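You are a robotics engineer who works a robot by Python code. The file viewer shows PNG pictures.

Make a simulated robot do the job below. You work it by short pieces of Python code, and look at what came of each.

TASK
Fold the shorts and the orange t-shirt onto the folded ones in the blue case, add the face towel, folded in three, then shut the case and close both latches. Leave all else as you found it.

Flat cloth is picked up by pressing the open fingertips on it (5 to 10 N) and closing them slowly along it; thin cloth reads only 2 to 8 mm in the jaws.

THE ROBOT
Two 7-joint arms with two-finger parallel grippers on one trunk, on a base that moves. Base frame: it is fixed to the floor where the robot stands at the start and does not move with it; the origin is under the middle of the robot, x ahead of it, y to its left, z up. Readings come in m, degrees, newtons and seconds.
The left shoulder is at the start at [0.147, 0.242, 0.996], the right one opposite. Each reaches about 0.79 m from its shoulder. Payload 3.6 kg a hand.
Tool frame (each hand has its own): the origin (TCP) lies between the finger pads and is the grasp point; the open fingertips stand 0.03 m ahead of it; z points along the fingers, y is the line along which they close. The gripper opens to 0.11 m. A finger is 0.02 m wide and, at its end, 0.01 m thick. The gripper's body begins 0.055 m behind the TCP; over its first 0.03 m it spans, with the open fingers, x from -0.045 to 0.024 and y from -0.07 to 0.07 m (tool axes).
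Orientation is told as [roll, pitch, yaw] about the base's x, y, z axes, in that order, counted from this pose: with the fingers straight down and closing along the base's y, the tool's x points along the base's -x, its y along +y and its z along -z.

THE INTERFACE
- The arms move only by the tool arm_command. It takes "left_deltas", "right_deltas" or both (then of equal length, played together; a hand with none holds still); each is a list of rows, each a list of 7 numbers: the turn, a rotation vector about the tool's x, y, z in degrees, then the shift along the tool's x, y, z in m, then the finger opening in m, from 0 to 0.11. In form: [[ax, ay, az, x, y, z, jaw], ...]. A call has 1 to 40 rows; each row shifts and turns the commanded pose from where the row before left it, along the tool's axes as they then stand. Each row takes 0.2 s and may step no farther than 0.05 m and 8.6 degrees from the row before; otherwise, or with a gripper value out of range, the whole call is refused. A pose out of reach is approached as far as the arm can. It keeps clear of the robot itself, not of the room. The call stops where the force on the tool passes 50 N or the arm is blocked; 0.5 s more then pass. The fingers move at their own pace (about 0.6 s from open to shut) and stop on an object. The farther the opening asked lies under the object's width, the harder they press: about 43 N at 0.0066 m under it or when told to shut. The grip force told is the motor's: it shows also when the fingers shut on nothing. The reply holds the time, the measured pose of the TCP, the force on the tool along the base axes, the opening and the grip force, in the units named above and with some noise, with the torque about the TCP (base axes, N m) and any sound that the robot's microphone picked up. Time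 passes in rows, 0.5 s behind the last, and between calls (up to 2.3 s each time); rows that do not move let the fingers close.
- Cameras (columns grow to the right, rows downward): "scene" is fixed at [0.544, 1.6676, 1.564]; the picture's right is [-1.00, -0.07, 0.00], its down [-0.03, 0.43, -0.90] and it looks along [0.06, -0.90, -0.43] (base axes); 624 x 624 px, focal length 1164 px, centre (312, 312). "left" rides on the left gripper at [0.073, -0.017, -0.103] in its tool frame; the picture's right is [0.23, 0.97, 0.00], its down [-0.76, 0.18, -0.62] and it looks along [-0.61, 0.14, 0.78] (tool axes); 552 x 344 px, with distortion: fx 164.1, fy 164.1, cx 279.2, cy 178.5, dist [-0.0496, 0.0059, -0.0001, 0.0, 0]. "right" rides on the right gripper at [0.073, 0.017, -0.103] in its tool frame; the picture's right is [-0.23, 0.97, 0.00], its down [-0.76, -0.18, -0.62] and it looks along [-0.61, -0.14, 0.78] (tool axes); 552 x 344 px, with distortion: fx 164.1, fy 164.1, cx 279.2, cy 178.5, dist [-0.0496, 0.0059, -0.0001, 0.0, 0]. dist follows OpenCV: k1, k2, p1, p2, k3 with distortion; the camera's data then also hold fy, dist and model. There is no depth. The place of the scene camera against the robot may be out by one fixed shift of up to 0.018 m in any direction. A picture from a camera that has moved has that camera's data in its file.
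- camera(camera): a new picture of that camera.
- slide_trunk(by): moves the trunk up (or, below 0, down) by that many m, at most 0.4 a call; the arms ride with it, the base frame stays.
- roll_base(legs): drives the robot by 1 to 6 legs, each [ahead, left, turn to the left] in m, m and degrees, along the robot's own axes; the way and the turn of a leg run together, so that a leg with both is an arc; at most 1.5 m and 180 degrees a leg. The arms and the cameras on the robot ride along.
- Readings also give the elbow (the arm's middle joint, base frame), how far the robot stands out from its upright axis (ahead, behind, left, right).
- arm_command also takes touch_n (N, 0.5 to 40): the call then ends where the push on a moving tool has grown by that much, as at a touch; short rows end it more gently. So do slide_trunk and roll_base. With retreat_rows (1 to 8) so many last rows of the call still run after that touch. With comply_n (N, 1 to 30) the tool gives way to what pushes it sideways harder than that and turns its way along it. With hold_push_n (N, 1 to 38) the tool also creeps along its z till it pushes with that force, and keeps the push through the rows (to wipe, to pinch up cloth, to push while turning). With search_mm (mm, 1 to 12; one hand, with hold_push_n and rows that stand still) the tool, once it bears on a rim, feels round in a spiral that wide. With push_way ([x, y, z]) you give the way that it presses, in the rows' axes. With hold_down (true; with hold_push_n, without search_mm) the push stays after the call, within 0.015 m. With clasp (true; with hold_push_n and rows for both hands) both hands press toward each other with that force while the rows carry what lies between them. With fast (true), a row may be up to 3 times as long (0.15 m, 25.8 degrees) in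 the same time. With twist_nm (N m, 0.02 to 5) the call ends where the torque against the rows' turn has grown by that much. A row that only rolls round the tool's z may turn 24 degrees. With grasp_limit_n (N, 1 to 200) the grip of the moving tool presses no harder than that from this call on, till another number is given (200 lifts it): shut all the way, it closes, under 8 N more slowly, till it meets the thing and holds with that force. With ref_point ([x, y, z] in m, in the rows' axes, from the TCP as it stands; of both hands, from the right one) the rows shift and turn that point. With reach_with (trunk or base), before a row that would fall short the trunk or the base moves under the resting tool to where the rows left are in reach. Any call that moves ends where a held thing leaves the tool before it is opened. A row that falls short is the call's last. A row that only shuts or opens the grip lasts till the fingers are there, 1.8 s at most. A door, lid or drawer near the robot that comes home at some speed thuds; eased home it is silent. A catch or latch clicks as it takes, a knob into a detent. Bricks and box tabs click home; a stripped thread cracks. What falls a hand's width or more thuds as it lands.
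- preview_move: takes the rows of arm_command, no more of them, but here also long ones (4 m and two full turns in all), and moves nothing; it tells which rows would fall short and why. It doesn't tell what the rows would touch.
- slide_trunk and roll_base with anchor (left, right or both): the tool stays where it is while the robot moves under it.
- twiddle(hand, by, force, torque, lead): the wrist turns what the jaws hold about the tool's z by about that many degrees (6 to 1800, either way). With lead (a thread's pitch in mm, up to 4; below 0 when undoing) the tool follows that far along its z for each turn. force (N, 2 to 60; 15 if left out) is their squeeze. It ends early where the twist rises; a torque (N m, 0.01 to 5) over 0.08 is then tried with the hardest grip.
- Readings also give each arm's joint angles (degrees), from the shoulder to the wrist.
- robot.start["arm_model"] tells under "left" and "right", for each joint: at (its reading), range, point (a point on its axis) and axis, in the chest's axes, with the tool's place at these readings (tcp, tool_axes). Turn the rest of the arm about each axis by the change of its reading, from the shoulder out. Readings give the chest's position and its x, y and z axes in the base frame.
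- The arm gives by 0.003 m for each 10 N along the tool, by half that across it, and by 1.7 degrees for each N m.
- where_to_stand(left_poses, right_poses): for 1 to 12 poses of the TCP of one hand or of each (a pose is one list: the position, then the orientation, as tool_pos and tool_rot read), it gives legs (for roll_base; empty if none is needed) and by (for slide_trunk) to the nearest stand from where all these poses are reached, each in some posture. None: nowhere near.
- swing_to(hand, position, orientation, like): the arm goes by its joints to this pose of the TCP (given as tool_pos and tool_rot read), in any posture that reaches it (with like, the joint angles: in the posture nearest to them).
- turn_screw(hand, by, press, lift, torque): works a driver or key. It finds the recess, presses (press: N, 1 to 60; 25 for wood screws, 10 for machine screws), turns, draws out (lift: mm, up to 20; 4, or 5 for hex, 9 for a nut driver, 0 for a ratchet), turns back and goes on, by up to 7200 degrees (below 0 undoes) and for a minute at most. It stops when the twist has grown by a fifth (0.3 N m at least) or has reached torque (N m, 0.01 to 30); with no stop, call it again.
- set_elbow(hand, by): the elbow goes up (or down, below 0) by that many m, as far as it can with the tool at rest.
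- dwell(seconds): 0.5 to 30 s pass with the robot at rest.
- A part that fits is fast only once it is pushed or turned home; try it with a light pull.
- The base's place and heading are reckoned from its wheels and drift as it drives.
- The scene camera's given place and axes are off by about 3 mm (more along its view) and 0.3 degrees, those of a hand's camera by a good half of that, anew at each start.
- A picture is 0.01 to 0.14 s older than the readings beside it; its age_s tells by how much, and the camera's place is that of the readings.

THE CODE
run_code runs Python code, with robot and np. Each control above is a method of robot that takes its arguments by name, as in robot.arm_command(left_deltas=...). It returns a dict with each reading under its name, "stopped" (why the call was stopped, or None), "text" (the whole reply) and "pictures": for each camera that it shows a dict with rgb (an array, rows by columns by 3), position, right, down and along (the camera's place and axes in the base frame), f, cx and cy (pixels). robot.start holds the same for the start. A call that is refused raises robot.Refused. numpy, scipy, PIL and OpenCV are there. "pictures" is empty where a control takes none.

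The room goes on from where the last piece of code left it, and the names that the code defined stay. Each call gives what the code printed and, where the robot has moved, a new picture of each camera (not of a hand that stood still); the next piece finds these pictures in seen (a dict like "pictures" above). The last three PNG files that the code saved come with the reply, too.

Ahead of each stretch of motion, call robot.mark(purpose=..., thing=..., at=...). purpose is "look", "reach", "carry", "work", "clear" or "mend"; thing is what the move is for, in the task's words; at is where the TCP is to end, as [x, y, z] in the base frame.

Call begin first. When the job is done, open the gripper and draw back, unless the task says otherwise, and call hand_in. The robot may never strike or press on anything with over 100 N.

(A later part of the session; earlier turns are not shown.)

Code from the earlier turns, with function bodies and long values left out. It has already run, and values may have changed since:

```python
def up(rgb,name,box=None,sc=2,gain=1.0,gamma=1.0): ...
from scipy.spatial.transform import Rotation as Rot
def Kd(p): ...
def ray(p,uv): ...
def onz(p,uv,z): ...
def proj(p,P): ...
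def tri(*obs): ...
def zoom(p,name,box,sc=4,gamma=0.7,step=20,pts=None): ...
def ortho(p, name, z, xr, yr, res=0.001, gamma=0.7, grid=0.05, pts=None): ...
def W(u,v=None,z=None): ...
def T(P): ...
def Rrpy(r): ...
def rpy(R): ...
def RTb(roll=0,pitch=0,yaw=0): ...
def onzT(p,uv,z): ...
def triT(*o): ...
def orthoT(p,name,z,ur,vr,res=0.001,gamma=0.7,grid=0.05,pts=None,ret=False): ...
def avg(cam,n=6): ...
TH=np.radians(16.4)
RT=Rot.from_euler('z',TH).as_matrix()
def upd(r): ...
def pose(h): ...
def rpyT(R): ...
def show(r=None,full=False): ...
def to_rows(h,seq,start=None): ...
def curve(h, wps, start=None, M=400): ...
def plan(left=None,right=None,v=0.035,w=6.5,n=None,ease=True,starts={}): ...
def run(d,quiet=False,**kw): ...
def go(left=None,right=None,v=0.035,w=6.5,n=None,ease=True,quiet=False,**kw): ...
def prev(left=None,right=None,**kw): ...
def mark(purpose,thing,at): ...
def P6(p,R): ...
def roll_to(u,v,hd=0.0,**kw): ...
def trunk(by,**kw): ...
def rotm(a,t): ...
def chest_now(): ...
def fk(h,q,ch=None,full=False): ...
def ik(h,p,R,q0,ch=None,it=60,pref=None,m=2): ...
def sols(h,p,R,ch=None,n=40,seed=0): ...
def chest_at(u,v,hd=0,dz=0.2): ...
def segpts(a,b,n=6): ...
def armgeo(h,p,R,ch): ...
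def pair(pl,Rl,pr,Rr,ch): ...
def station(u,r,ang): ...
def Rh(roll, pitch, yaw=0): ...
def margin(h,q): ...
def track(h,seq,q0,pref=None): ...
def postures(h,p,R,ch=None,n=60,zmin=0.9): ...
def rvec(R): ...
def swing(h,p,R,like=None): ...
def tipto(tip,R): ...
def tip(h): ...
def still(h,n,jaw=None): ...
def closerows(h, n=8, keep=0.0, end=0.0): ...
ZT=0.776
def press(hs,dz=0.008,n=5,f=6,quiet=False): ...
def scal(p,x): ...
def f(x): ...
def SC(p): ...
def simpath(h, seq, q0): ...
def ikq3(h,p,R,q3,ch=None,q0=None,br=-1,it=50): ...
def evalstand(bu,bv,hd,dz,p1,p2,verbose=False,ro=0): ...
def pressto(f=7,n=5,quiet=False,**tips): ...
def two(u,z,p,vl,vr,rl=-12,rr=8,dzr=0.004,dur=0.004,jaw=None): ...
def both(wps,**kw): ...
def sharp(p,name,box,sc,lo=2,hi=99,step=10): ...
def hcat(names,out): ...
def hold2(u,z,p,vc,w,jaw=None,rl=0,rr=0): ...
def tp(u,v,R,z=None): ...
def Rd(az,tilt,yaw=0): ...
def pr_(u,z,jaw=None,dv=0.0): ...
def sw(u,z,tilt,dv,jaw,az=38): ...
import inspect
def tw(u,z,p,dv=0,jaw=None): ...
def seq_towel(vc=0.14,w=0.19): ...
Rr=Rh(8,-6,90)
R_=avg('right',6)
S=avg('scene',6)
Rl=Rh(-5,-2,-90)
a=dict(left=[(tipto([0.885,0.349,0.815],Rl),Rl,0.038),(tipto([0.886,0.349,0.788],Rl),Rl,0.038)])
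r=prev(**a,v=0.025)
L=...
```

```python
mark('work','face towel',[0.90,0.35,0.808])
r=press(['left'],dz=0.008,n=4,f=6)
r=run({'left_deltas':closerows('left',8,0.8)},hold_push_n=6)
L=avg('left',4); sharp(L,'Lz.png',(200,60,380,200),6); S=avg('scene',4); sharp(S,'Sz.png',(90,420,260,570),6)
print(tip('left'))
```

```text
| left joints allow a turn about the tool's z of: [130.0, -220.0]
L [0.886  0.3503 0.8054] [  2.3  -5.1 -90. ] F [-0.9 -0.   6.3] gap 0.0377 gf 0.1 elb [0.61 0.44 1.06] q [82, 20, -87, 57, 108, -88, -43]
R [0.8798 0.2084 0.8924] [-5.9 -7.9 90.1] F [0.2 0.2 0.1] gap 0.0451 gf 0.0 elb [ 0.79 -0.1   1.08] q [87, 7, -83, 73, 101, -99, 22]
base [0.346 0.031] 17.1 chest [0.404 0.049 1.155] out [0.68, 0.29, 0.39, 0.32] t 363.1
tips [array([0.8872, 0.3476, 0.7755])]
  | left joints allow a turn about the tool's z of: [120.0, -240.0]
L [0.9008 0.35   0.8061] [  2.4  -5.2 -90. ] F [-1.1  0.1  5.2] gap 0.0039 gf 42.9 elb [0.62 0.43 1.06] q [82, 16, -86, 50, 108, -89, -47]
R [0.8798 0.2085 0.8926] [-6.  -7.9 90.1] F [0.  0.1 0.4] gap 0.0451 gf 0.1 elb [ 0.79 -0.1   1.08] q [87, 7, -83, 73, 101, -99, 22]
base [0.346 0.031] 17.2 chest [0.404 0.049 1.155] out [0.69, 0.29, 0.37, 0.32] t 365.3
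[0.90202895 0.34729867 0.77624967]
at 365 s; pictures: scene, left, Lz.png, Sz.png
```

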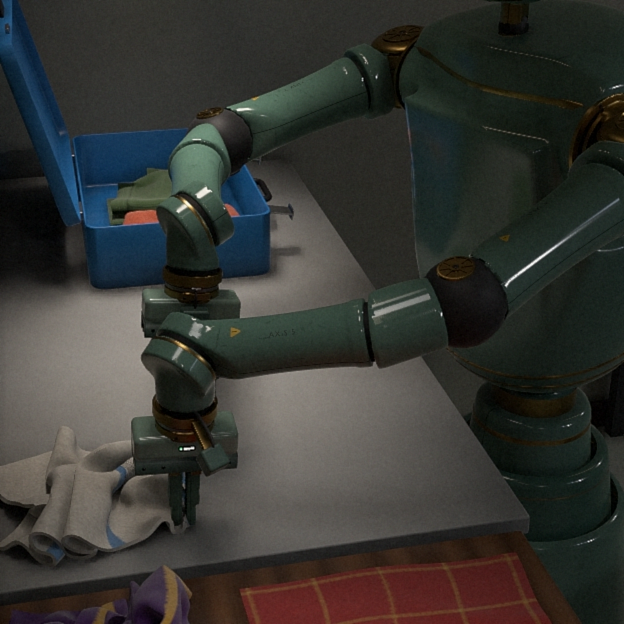

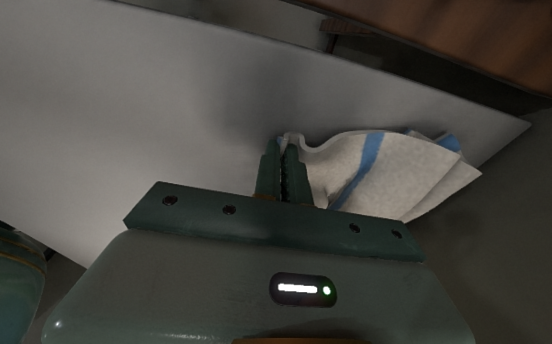

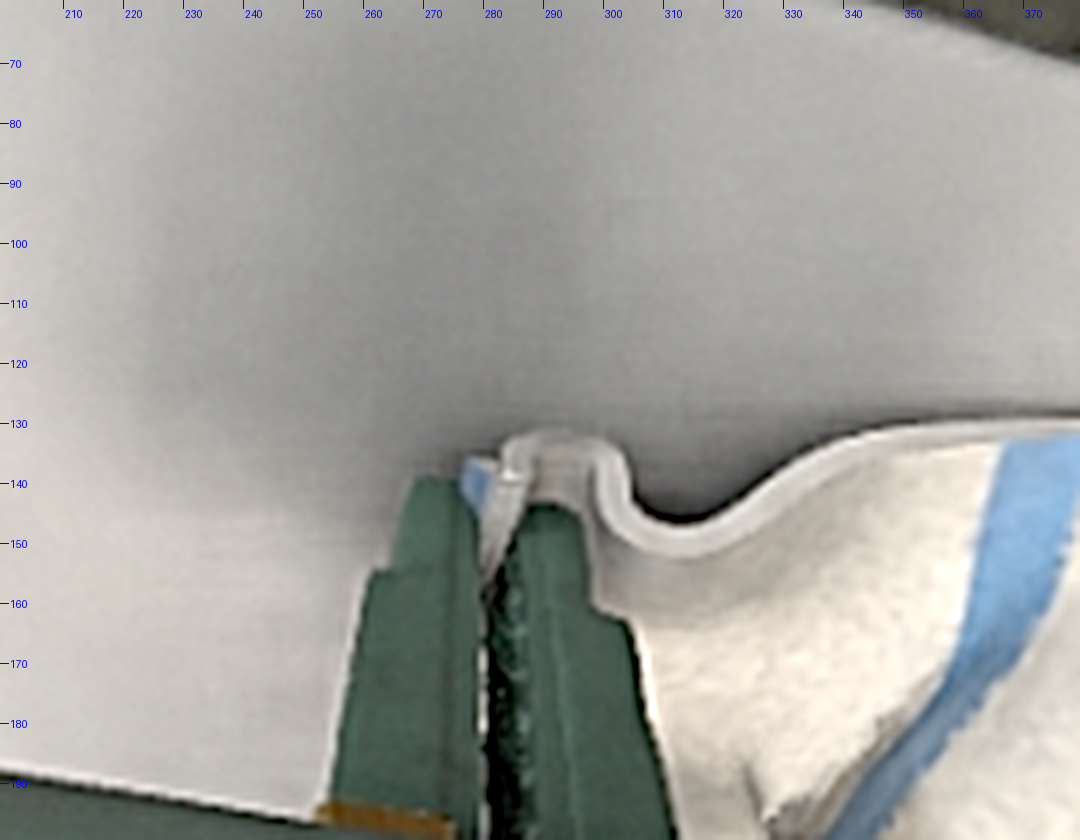

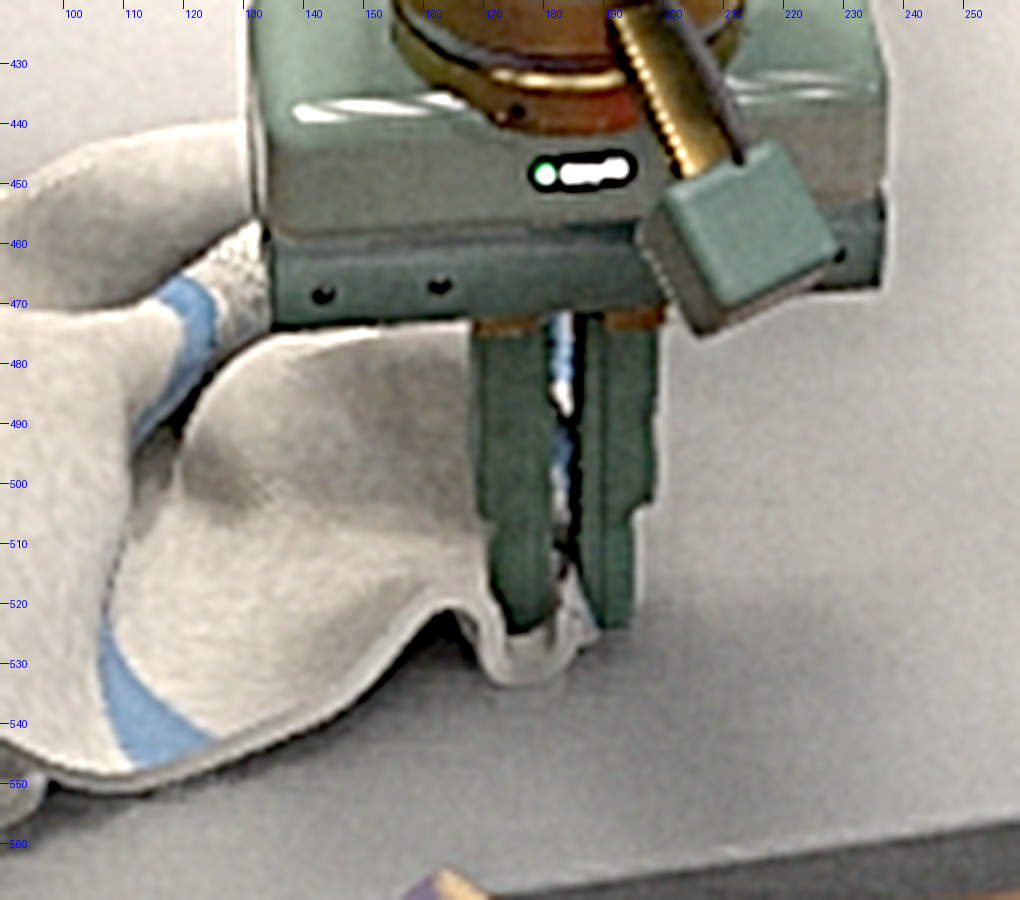

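```python
Rl=Rh(-9,-2,-90);Rr=Rh(4,-2,90)
mark('reach','face towel',[0.895,0.233,0.815])
r=both([((tipto([0.897,0.368,0.792],Rl),Rh(-8,-2,-90),0),(tipto([0.868,0.222,0.835],Rr),Rh(6,-3,90),0.036)),((tipto([0.89,0.388,0.795],Rl),Rl,0),(tipto([0.862,0.235,0.800],Rr),Rr,0.036))],v=0.02)
R_=avg('right',6); L=avg('left',4); sharp(R_,'Rz.png',(150,60,350,210),6,hi=99.9); sharp(L,'Lz.png',(200,60,400,210),5)
orthoT(R_,'O2.png',ZT+0.010,(0.83,0.99),(0.15,0.36),0.00025,0.9,grid=0.02)
```

```text
6 rows: every row is in reach
  | left joints allow a turn about the tool's z of: [120.0, -240.0]
  | right joints allow a turn about the tool's z of: [160.0, -190.0]
L [0.8895 0.3932 0.8214] [  1.6  -9.  -90. ] F [ 0.  -0.3  0.1] gap 0.0039 gf 43.2 elb [0.6  0.45 1.06] q [83, 22, -82, 51, 113, -92, -52]
R [0.8609 0.234  0.8306] [-2.2 -4.2 89.7] F [ 0.1 -0.   0.3] gap 0.0361 gf 0.1 elb [ 0.76 -0.05  1.05] q [81, -2, -85, 59, 99, -97, 17]
base [0.346 0.031] 17.1 chest [0.405 0.049 1.155] out [0.69, 0.29, 0.4, 0.3] t 366.8
at 367 s; pictures: scene, right, left, Rz.png, Lz.png, O2.png
```

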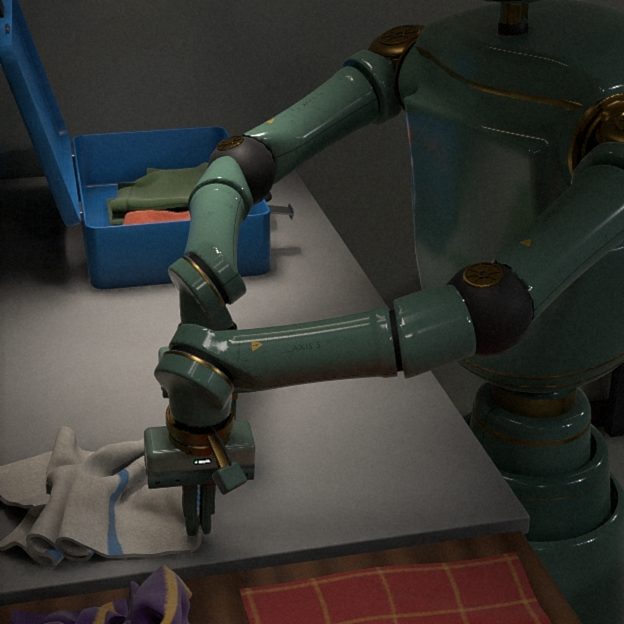

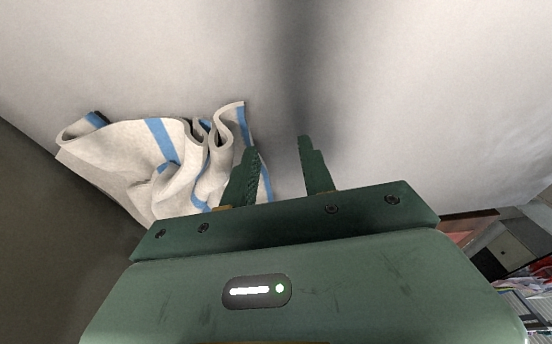

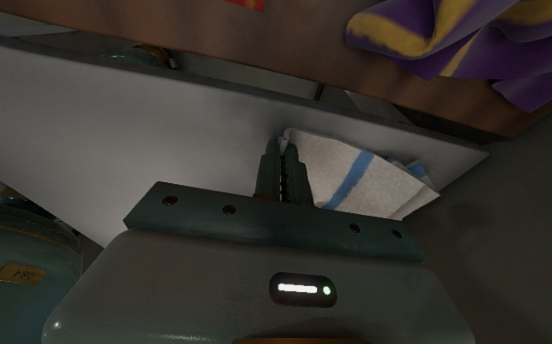

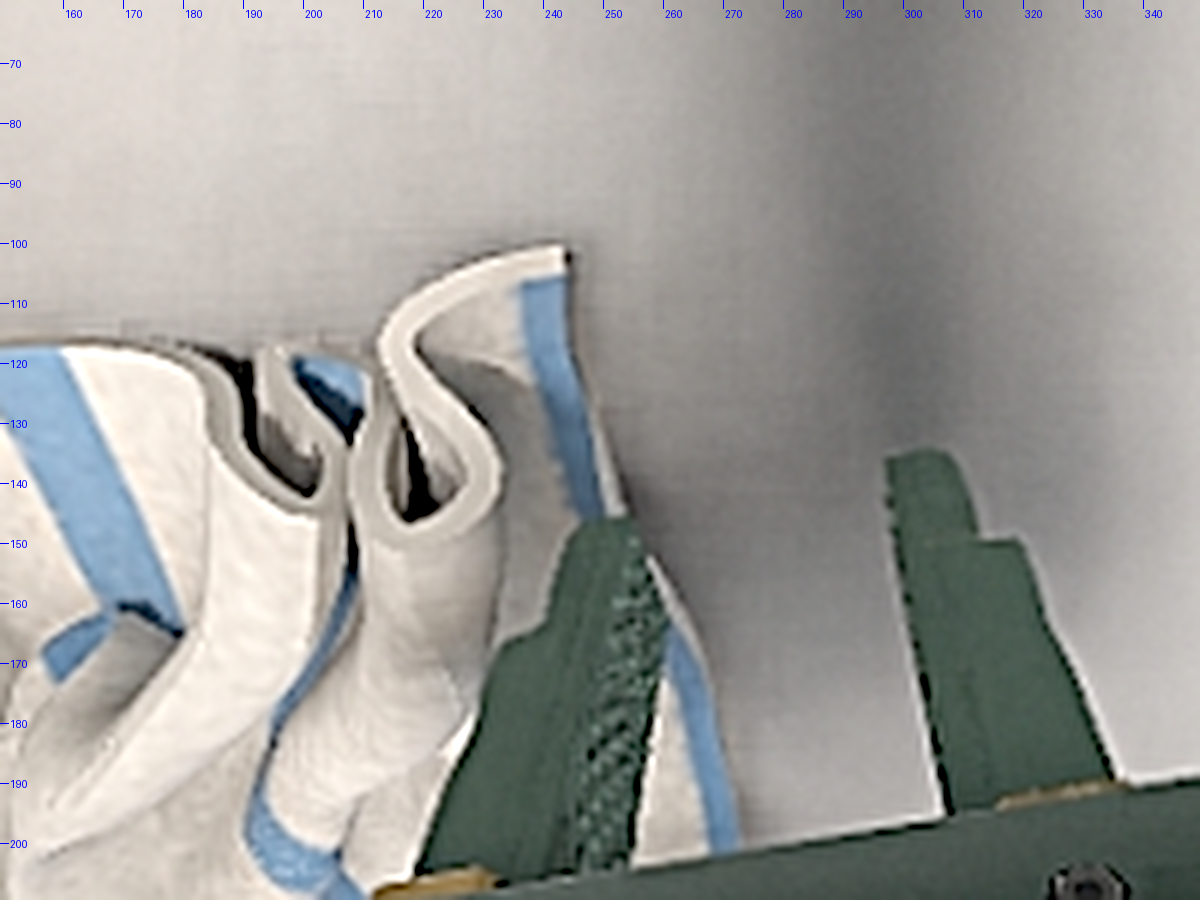

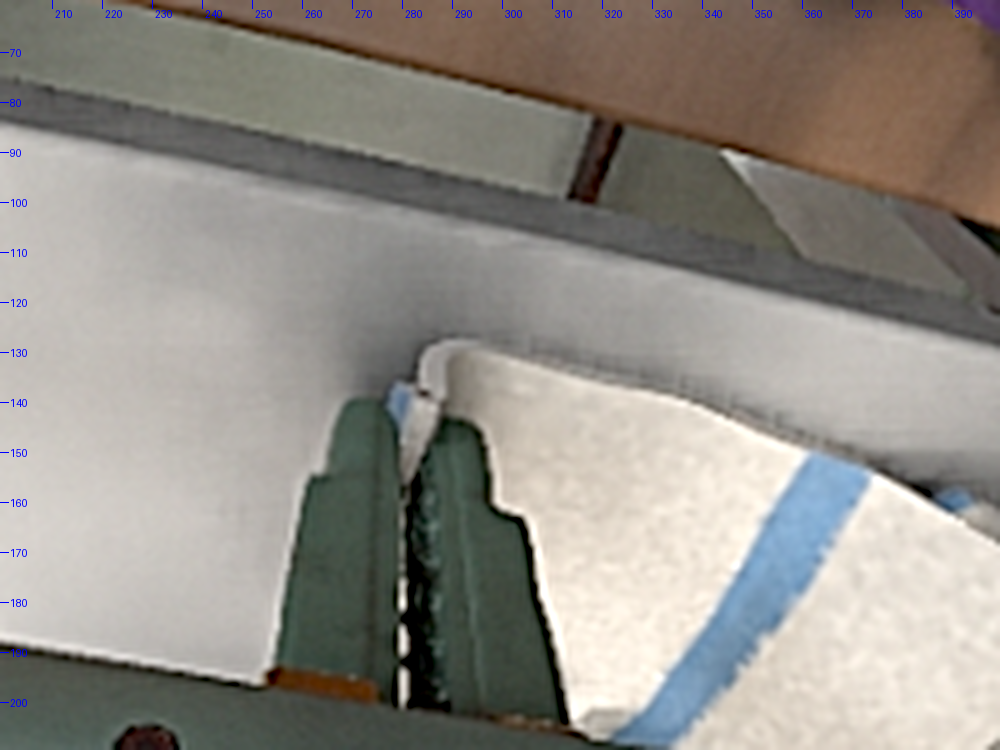

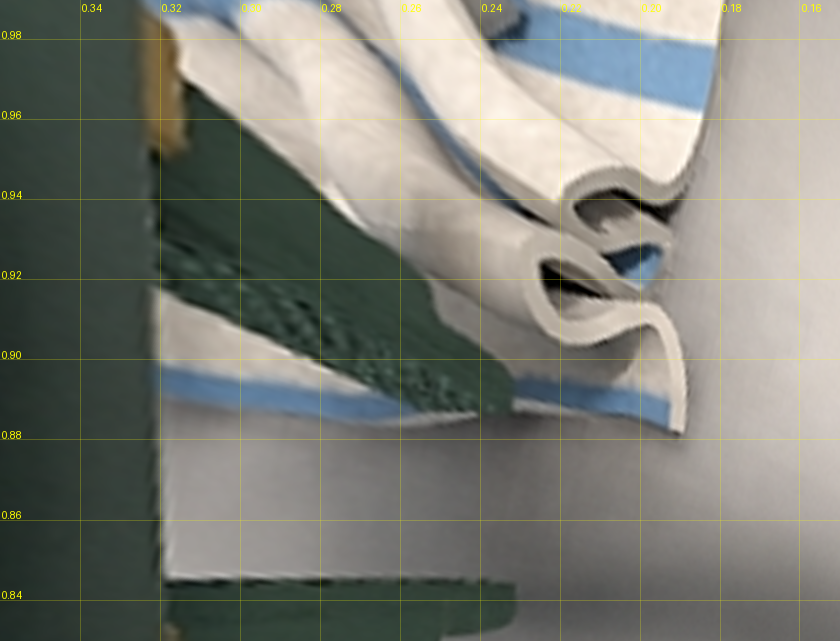

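```python
print(tip('left'),tip('right'))
r=go(right=[(tipto([0.882,0.231,0.798],Rr),Rr,0.036),(tipto([0.892,0.229,0.794],Rr),Rr,0.036)],v=0.012,quiet=True)
mark('work','face towel',[0.905,0.227,0.812])
r=press(['right'],dz=0.010,n=4,f=6)
R_=avg('right',6); sharp(R_,'Rz.png',(170,60,350,210),6,hi=99.9)
```

```text
[0.89033155 0.3884637  0.7917809 ] [0.8620445  0.23614571 0.80070262]
  | right joints allow a turn about the tool's z of: [170.0, -170.0]
L [0.889  0.3928 0.8211] [  1.6  -8.9 -90.1] F [0.1 0.1 0.2] gap 0.0039 gf 42.6 elb [0.6  0.45 1.06] q [83, 22, -83, 51, 113, -92, -52]
R [0.8916 0.2275 0.8117] [-2.1 -3.7 89.9] F [-0.2 -1.3  6.1] gap 0.0361 gf 0.0 elb [ 0.76 -0.04  1.05] q [80, -5, -83, 47, 97, -94, 7]
base [0.346 0.031] 17.1 chest [0.405 0.049 1.155] out [0.69, 0.29, 0.4, 0.3] t 369.6
tips [array([0.8927, 0.2294, 0.7818])]
at 370 s; pictures: scene, right, Rz.png
```

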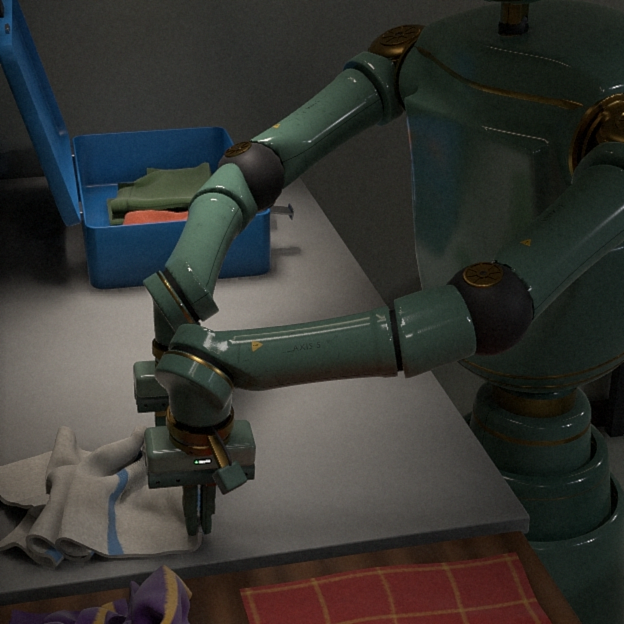

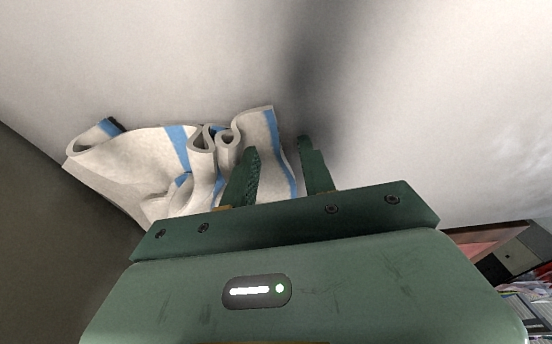

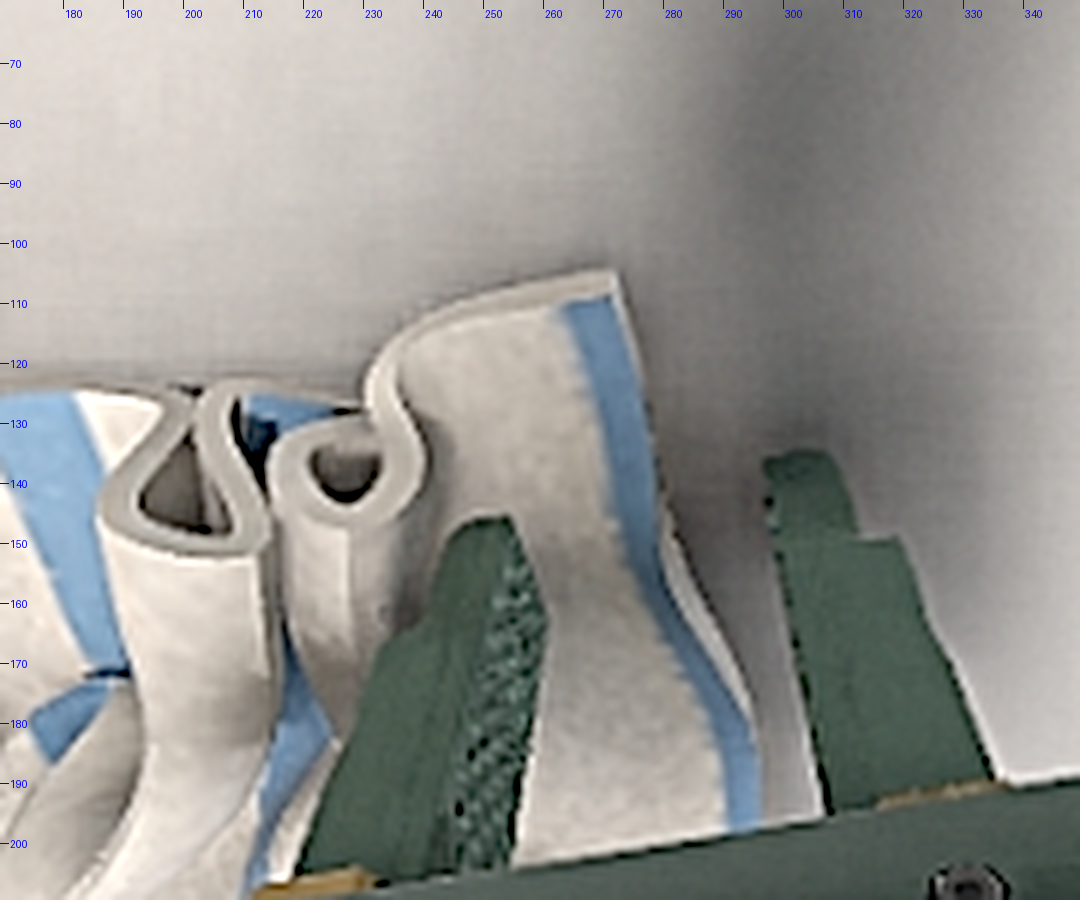

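```python
r=run({'right_deltas':closerows('right',8,-0.75)},hold_push_n=6)
R_=avg('right',6); sharp(R_,'Rz.png',(170,60,350,210),6,hi=99.9)
print(tip('left'),tip('right'))
```

```text
| right joints allow a turn about the tool's z of: [170.0, -170.0]
L [0.8891 0.3931 0.8212] [  1.6  -8.9 -90.1] F [ 0.  -0.2  0.1] gap 0.0039 gf 43.1 elb [0.6  0.45 1.06] q [83, 22, -83, 51, 113, -92, -52]
R [0.9046 0.228  0.8122] [-1.9 -4.1 90.4] F [-1.   0.4  5.7] gap 0.0037 gf 9.1 elb [ 0.75 -0.03  1.05] q [80, -7, -82, 41, 97, -93, 2]
base [0.346 0.031] 17.2 chest [0.405 0.049 1.155] out [0.69, 0.29, 0.4, 0.3] t 371.9
[0.88988326 0.38843502 0.79157276] [0.9055506  0.23012826 0.78229323]
at 372 s; pictures: scene, right, Rz.png
```

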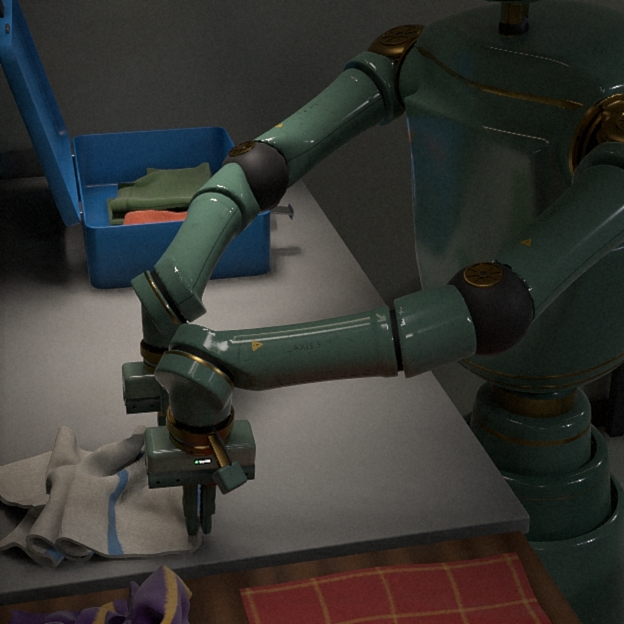

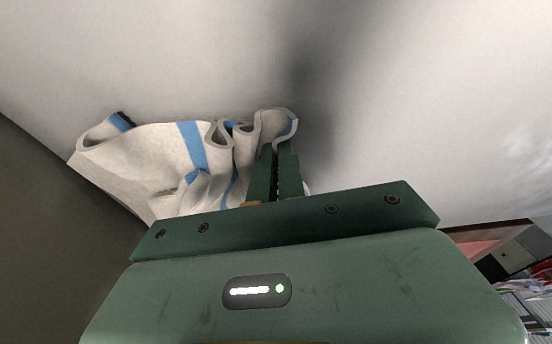

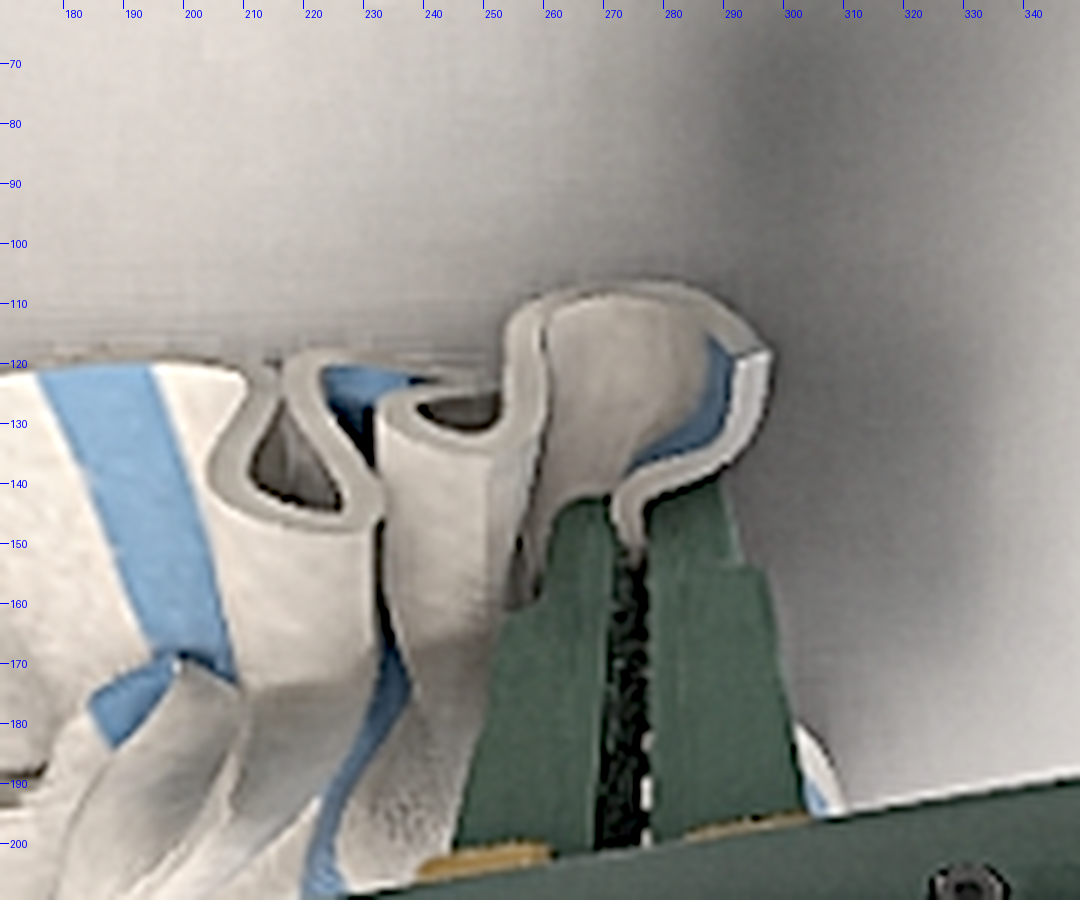

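```python
def th(u,z,p,vc,w,jaw=None,rl=-7,rr=4,du=0.005,dz=0.004):
    Rl=Rh(rl,p,-90);Rr=Rh(rr,p,90)
    return (tipto([u-du,vc+w/2,z],Rl),Rl,jaw),(tipto([u+du,vc-w/2,z+dz],Rr),Rr,jaw)
mark('work','face towel',[0.87,0.31,1.27])
r=both([th(0.885,0.82,-5,0.303,0.160),th(0.86,0.90,-15,0.28,0.162),th(0.85,1.00,-25,0.255,0.164)],v=0.03)
L=avg('left',3); R_=avg('right',3); S=avg('scene',4)
sharp(S,'Sz.png',(0,230,330,590),3.5)
sharp(L,'a.png',(170,20,420,210),3.5); sharp(R_,'b.png',(130,20,380,210),3.5,hi=99.9); hcat(['a.png','b.png'],'LRz.png')
```

```text
10 rows: every row is in reach
  | left joints allow a turn about the tool's z of: [160.0, -190.0]
  | right joints allow a turn about the tool's z of: [130.0, -240.0]
L [0.8315 0.3402 1.0274] [ 24.9  -7.1 -89.7] F [-0.4  0.1  0. ] gap 0.0039 gf 43.0 elb [0.53 0.54 1.15] q [100, 44, -80, 106, 106, -91, -15]
R [0.8433 0.1717 1.03  ] [-24.8  -3.7  89.9] F [0.2 0.5 0.4] gap 0.0032 gf 7.1 elb [ 0.8  -0.13  1.18] q [106, 13, -87, 99, 110, -117, 52]
base [0.346 0.031] 17.1 chest [0.405 0.049 1.155] out [0.59, 0.29, 0.5, 0.33] t 374.4
at 375 s; pictures: scene, right, left, Sz.png, LRz.png
```

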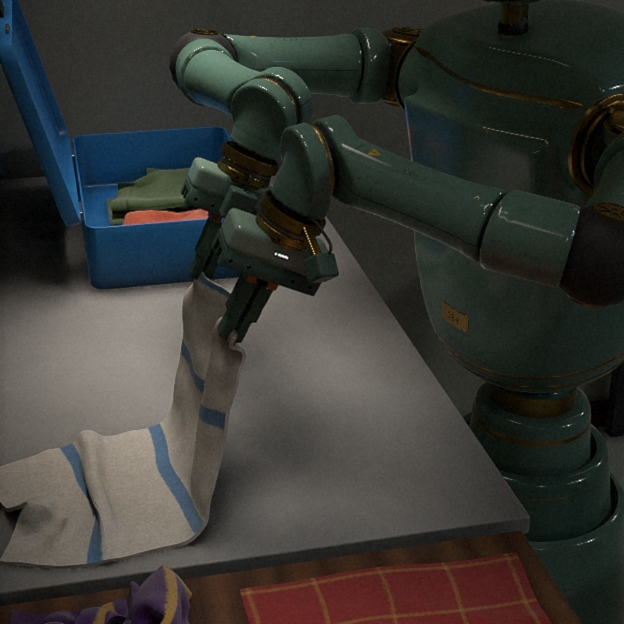

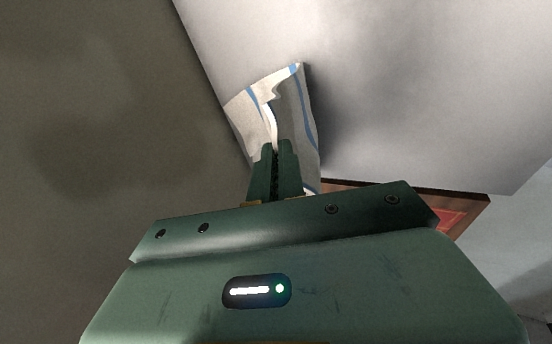

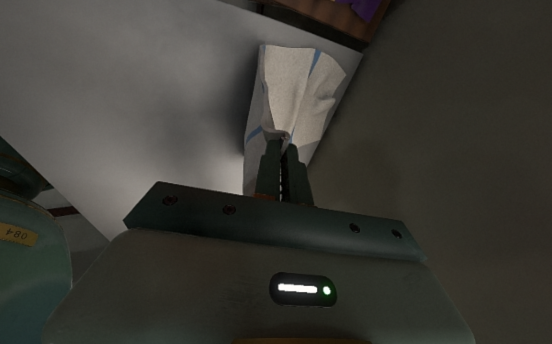

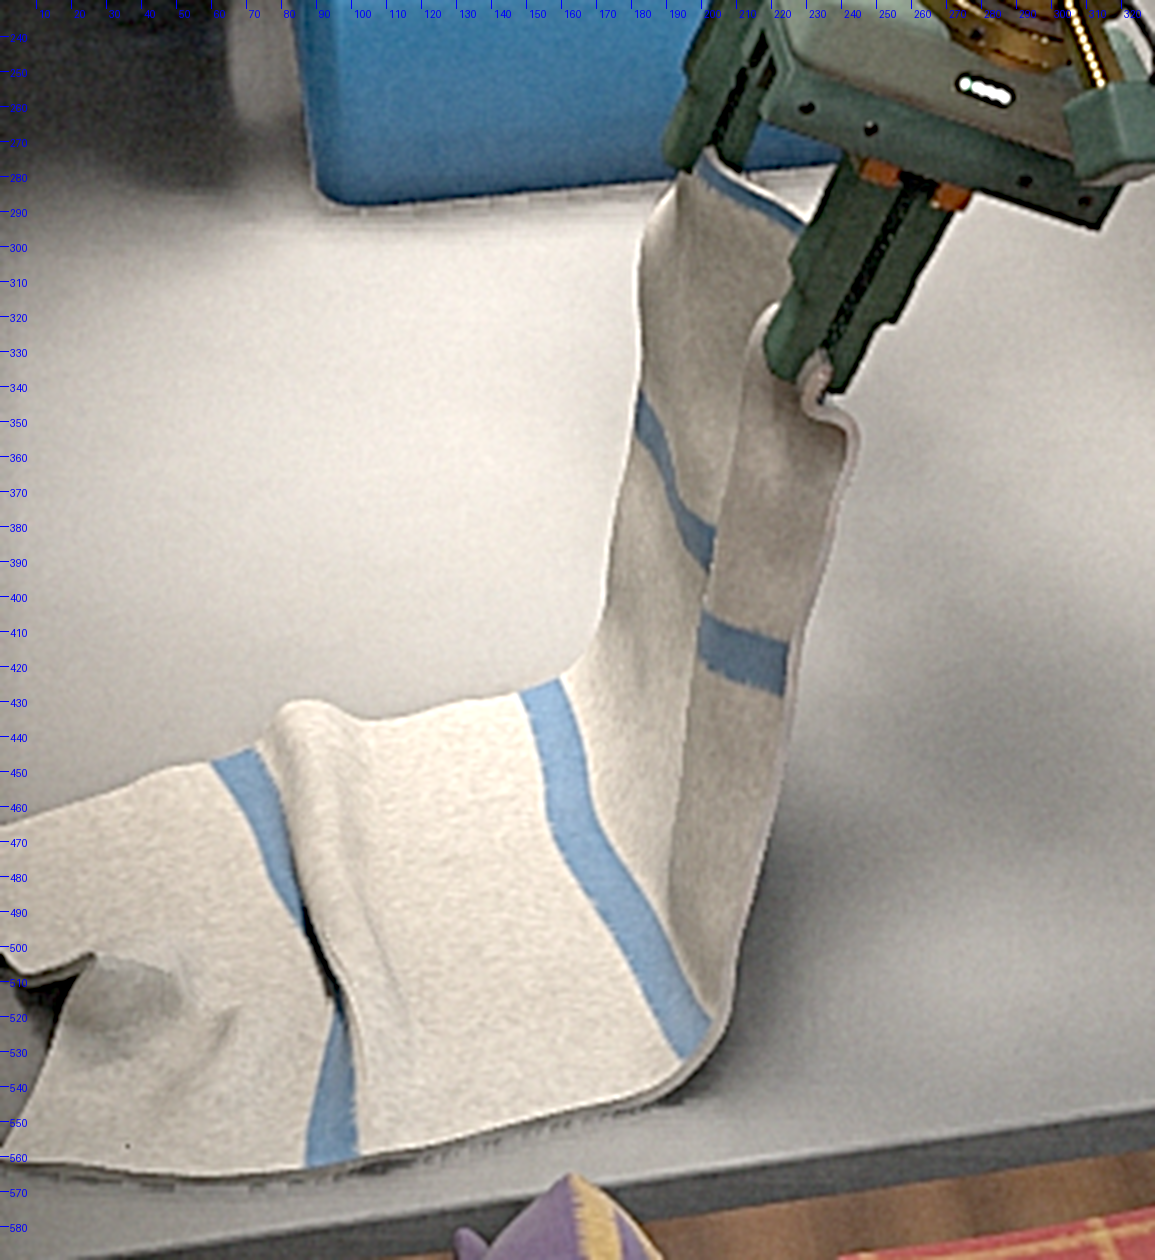

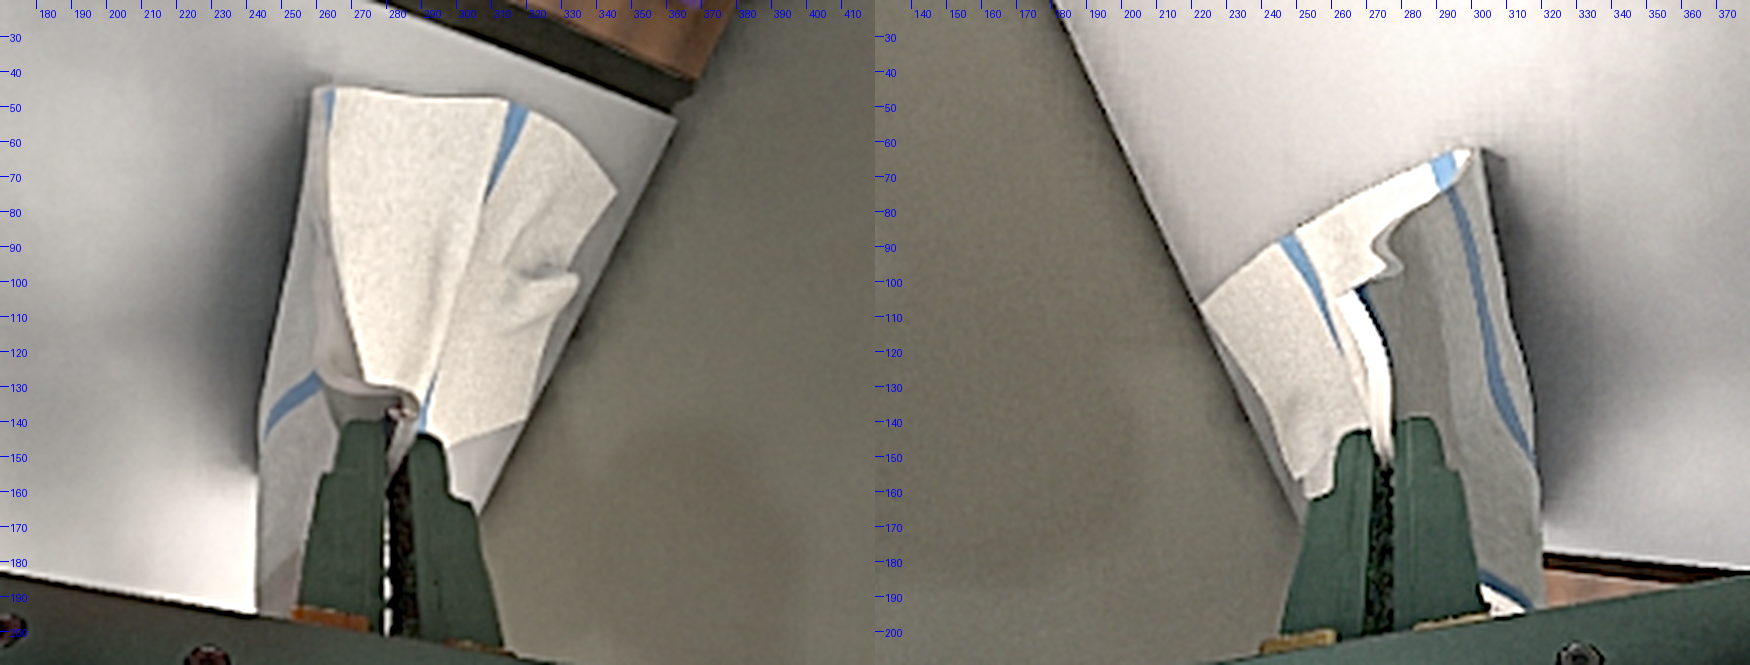

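```python
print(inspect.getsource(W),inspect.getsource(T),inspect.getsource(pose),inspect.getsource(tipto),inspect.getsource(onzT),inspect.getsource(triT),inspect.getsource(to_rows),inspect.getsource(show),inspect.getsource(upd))
P=SC(S)
for nm,uv,z in [('s2L',(195,529),0.795),('s2R',(153,425),0.782),('s3L',(94,561),0.781),('s3R',(66,445),0.783)]:
    print(nm,onzT(P,uv,z).round(3))
orthoT(L,'a.png',ZT+0.004,(0.82,1.18),(0.10,0.46),0.0005,0.6); orthoT(R_,'b.png',ZT+0.008,(0.82,1.18),(0.10,0.46),0.0005,0.9); hcat(['a.png','b.png'],'O2.png')
```

```text
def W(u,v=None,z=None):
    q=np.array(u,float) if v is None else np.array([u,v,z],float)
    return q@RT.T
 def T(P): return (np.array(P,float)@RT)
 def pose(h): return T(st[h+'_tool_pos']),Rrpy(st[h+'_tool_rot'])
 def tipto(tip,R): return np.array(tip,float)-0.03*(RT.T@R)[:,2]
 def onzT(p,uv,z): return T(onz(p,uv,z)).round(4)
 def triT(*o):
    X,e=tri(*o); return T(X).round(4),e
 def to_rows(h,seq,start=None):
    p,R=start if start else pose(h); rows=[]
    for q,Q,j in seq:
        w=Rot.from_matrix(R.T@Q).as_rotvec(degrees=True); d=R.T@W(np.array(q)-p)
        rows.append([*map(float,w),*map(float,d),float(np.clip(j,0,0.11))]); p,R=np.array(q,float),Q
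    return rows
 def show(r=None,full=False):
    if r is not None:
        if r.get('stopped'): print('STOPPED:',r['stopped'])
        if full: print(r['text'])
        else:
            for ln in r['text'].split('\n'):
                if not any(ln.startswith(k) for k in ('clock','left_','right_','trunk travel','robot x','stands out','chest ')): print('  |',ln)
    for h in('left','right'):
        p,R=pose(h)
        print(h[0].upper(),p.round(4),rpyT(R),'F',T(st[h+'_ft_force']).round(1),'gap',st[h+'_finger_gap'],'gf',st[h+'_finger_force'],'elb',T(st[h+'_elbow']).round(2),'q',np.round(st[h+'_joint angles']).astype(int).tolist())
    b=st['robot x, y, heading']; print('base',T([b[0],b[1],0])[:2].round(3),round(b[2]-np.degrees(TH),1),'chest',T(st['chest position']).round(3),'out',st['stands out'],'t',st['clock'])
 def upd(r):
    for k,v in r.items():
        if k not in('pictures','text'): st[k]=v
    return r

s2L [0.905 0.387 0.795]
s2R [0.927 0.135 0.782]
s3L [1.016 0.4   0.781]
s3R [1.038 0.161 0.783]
at 375 s; pictures: O2.png
```

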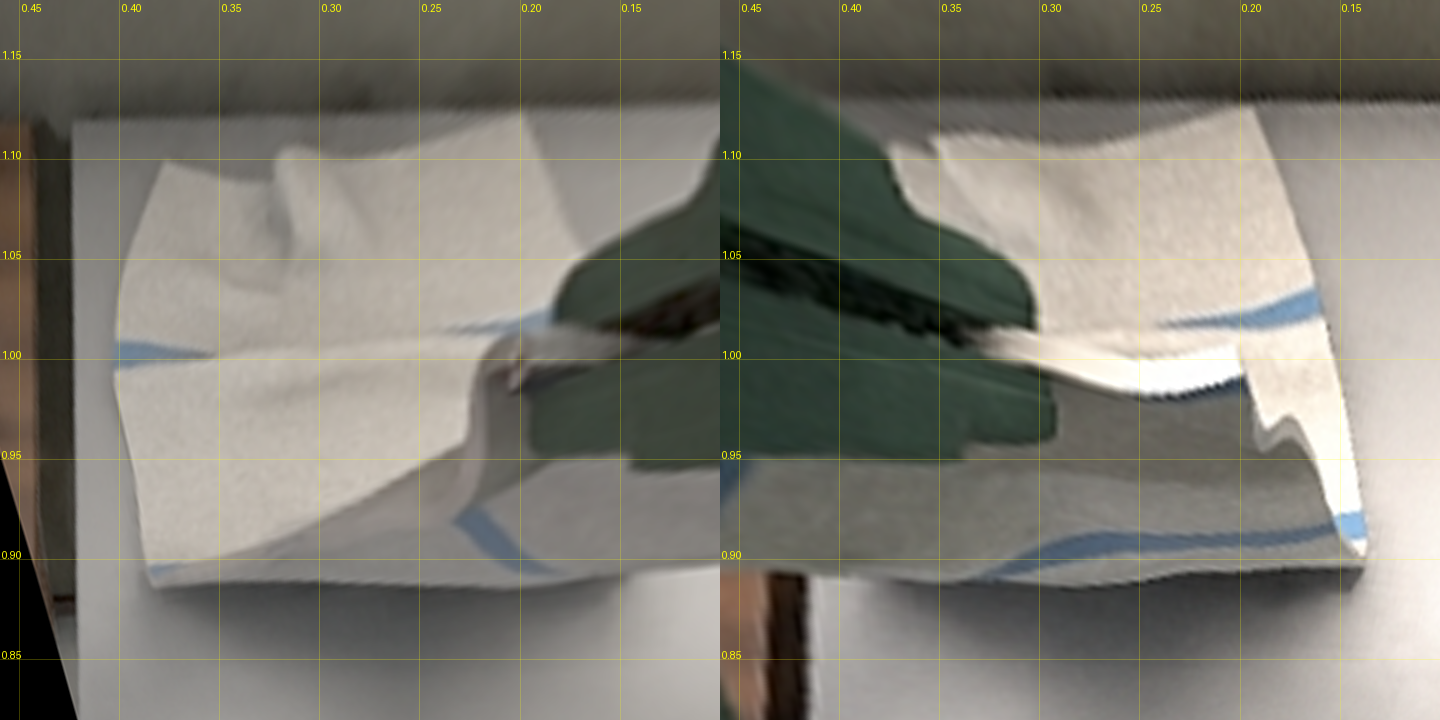

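```python
TH0=TH; RT0=RT.copy()
def setframe(deg):
    global TH,RT
    TH=TH0+np.radians(deg); RT=Rot.from_euler('z',TH).as_matrix()
setframe(17.1); show(); print(tip('left'),tip('right'))
vc=-0.072
mark('work','face towel',[0.90,0.02,1.23])
def thy(u,z,p,vc,w,yaw,jaw=None,rl=-7,rr=4):
    Rz=Rot.from_euler('z',yaw,degrees=True).as_matrix(); out=[]
    for sgn,ro,ya in((1,rl,-90),(-1,rr,90)):
        R=RT@Rz@RT.T@Rh(ro,p,ya); out.append((tipto(np.array([u,vc,z])+Rz@[-0.005*sgn,sgn*w/2,0.002-0.002*sgn],R),R,jaw))
    return tuple(out)
wps=[thy(0.895,1.07,-31,-0.035,0.176,-9),thy(0.91,1.14,-37,-0.06,0.185,-3),thy(0.92,1.195,-42,vc,0.188,0)]
r=both(wps,v=0.03)
L=avg('left',3); R_=avg('right',3); S=avg('scene',4)
sharp(S,'Sz.png',(0,100,330,560),2.8)
sharp(L,'a.png',(170,0,420,210),3.5); sharp(R_,'b.png',(130,0,380,210),3.5,hi=99.9); hcat(['a.png','b.png'],'LRz.png')
```

```text
L [0.8947 0.0807 1.0274] [  24.9   -7.1 -106.8] F [-0.3  0.2  0. ] gap 0.0039 gf 43.0 elb [0.67 0.36 1.15] q [100, 44, -80, 106, 106, -91, -15]
R [ 0.8565 -0.0839  1.03  ] [-24.8  -3.7  72.8] F [0.4 0.4 0.4] gap 0.0032 gf 7.1 elb [ 0.73 -0.36  1.18] q [106, 13, -87, 99, 110, -117, 52]
base [ 0.339 -0.072] 0.0 chest [ 0.401 -0.072  1.155] out [0.59, 0.29, 0.5, 0.33] t 374.4
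[0.90586599 0.07378375 1.00039734] [ 0.86903088 -0.08590109  1.00282344]
10 rows: every row is in reach
  | left joints allow a turn about the tool's z of: [200.0, -160.0]
  | right joints allow a turn about the tool's z of: [160.0, -210.0]
L [0.8944 0.0239 1.2167] [ 42.2  -7.2 -90. ] F [-0.4 -1.7 -0.6] gap 0.0039 gf 43.2 elb [0.68 0.3  1.27] q [124, 31, -82, 102, 110, -106, 19]
R [ 0.9047 -0.1681  1.2208] [-42.   -4.2  89.8] F [-0.   2.5  1.1] gap 0.0032 gf 6.6 elb [ 0.7  -0.43  1.24] q [116, 26, -70, 98, 109, -120, 20]
base [ 0.339 -0.072] 0.1 chest [ 0.401 -0.072  1.155] out [0.6, 0.29, 0.44, 0.42] t 377.8
at 380 s; pictures: scene, right, left, Sz.png, LRz.png
```

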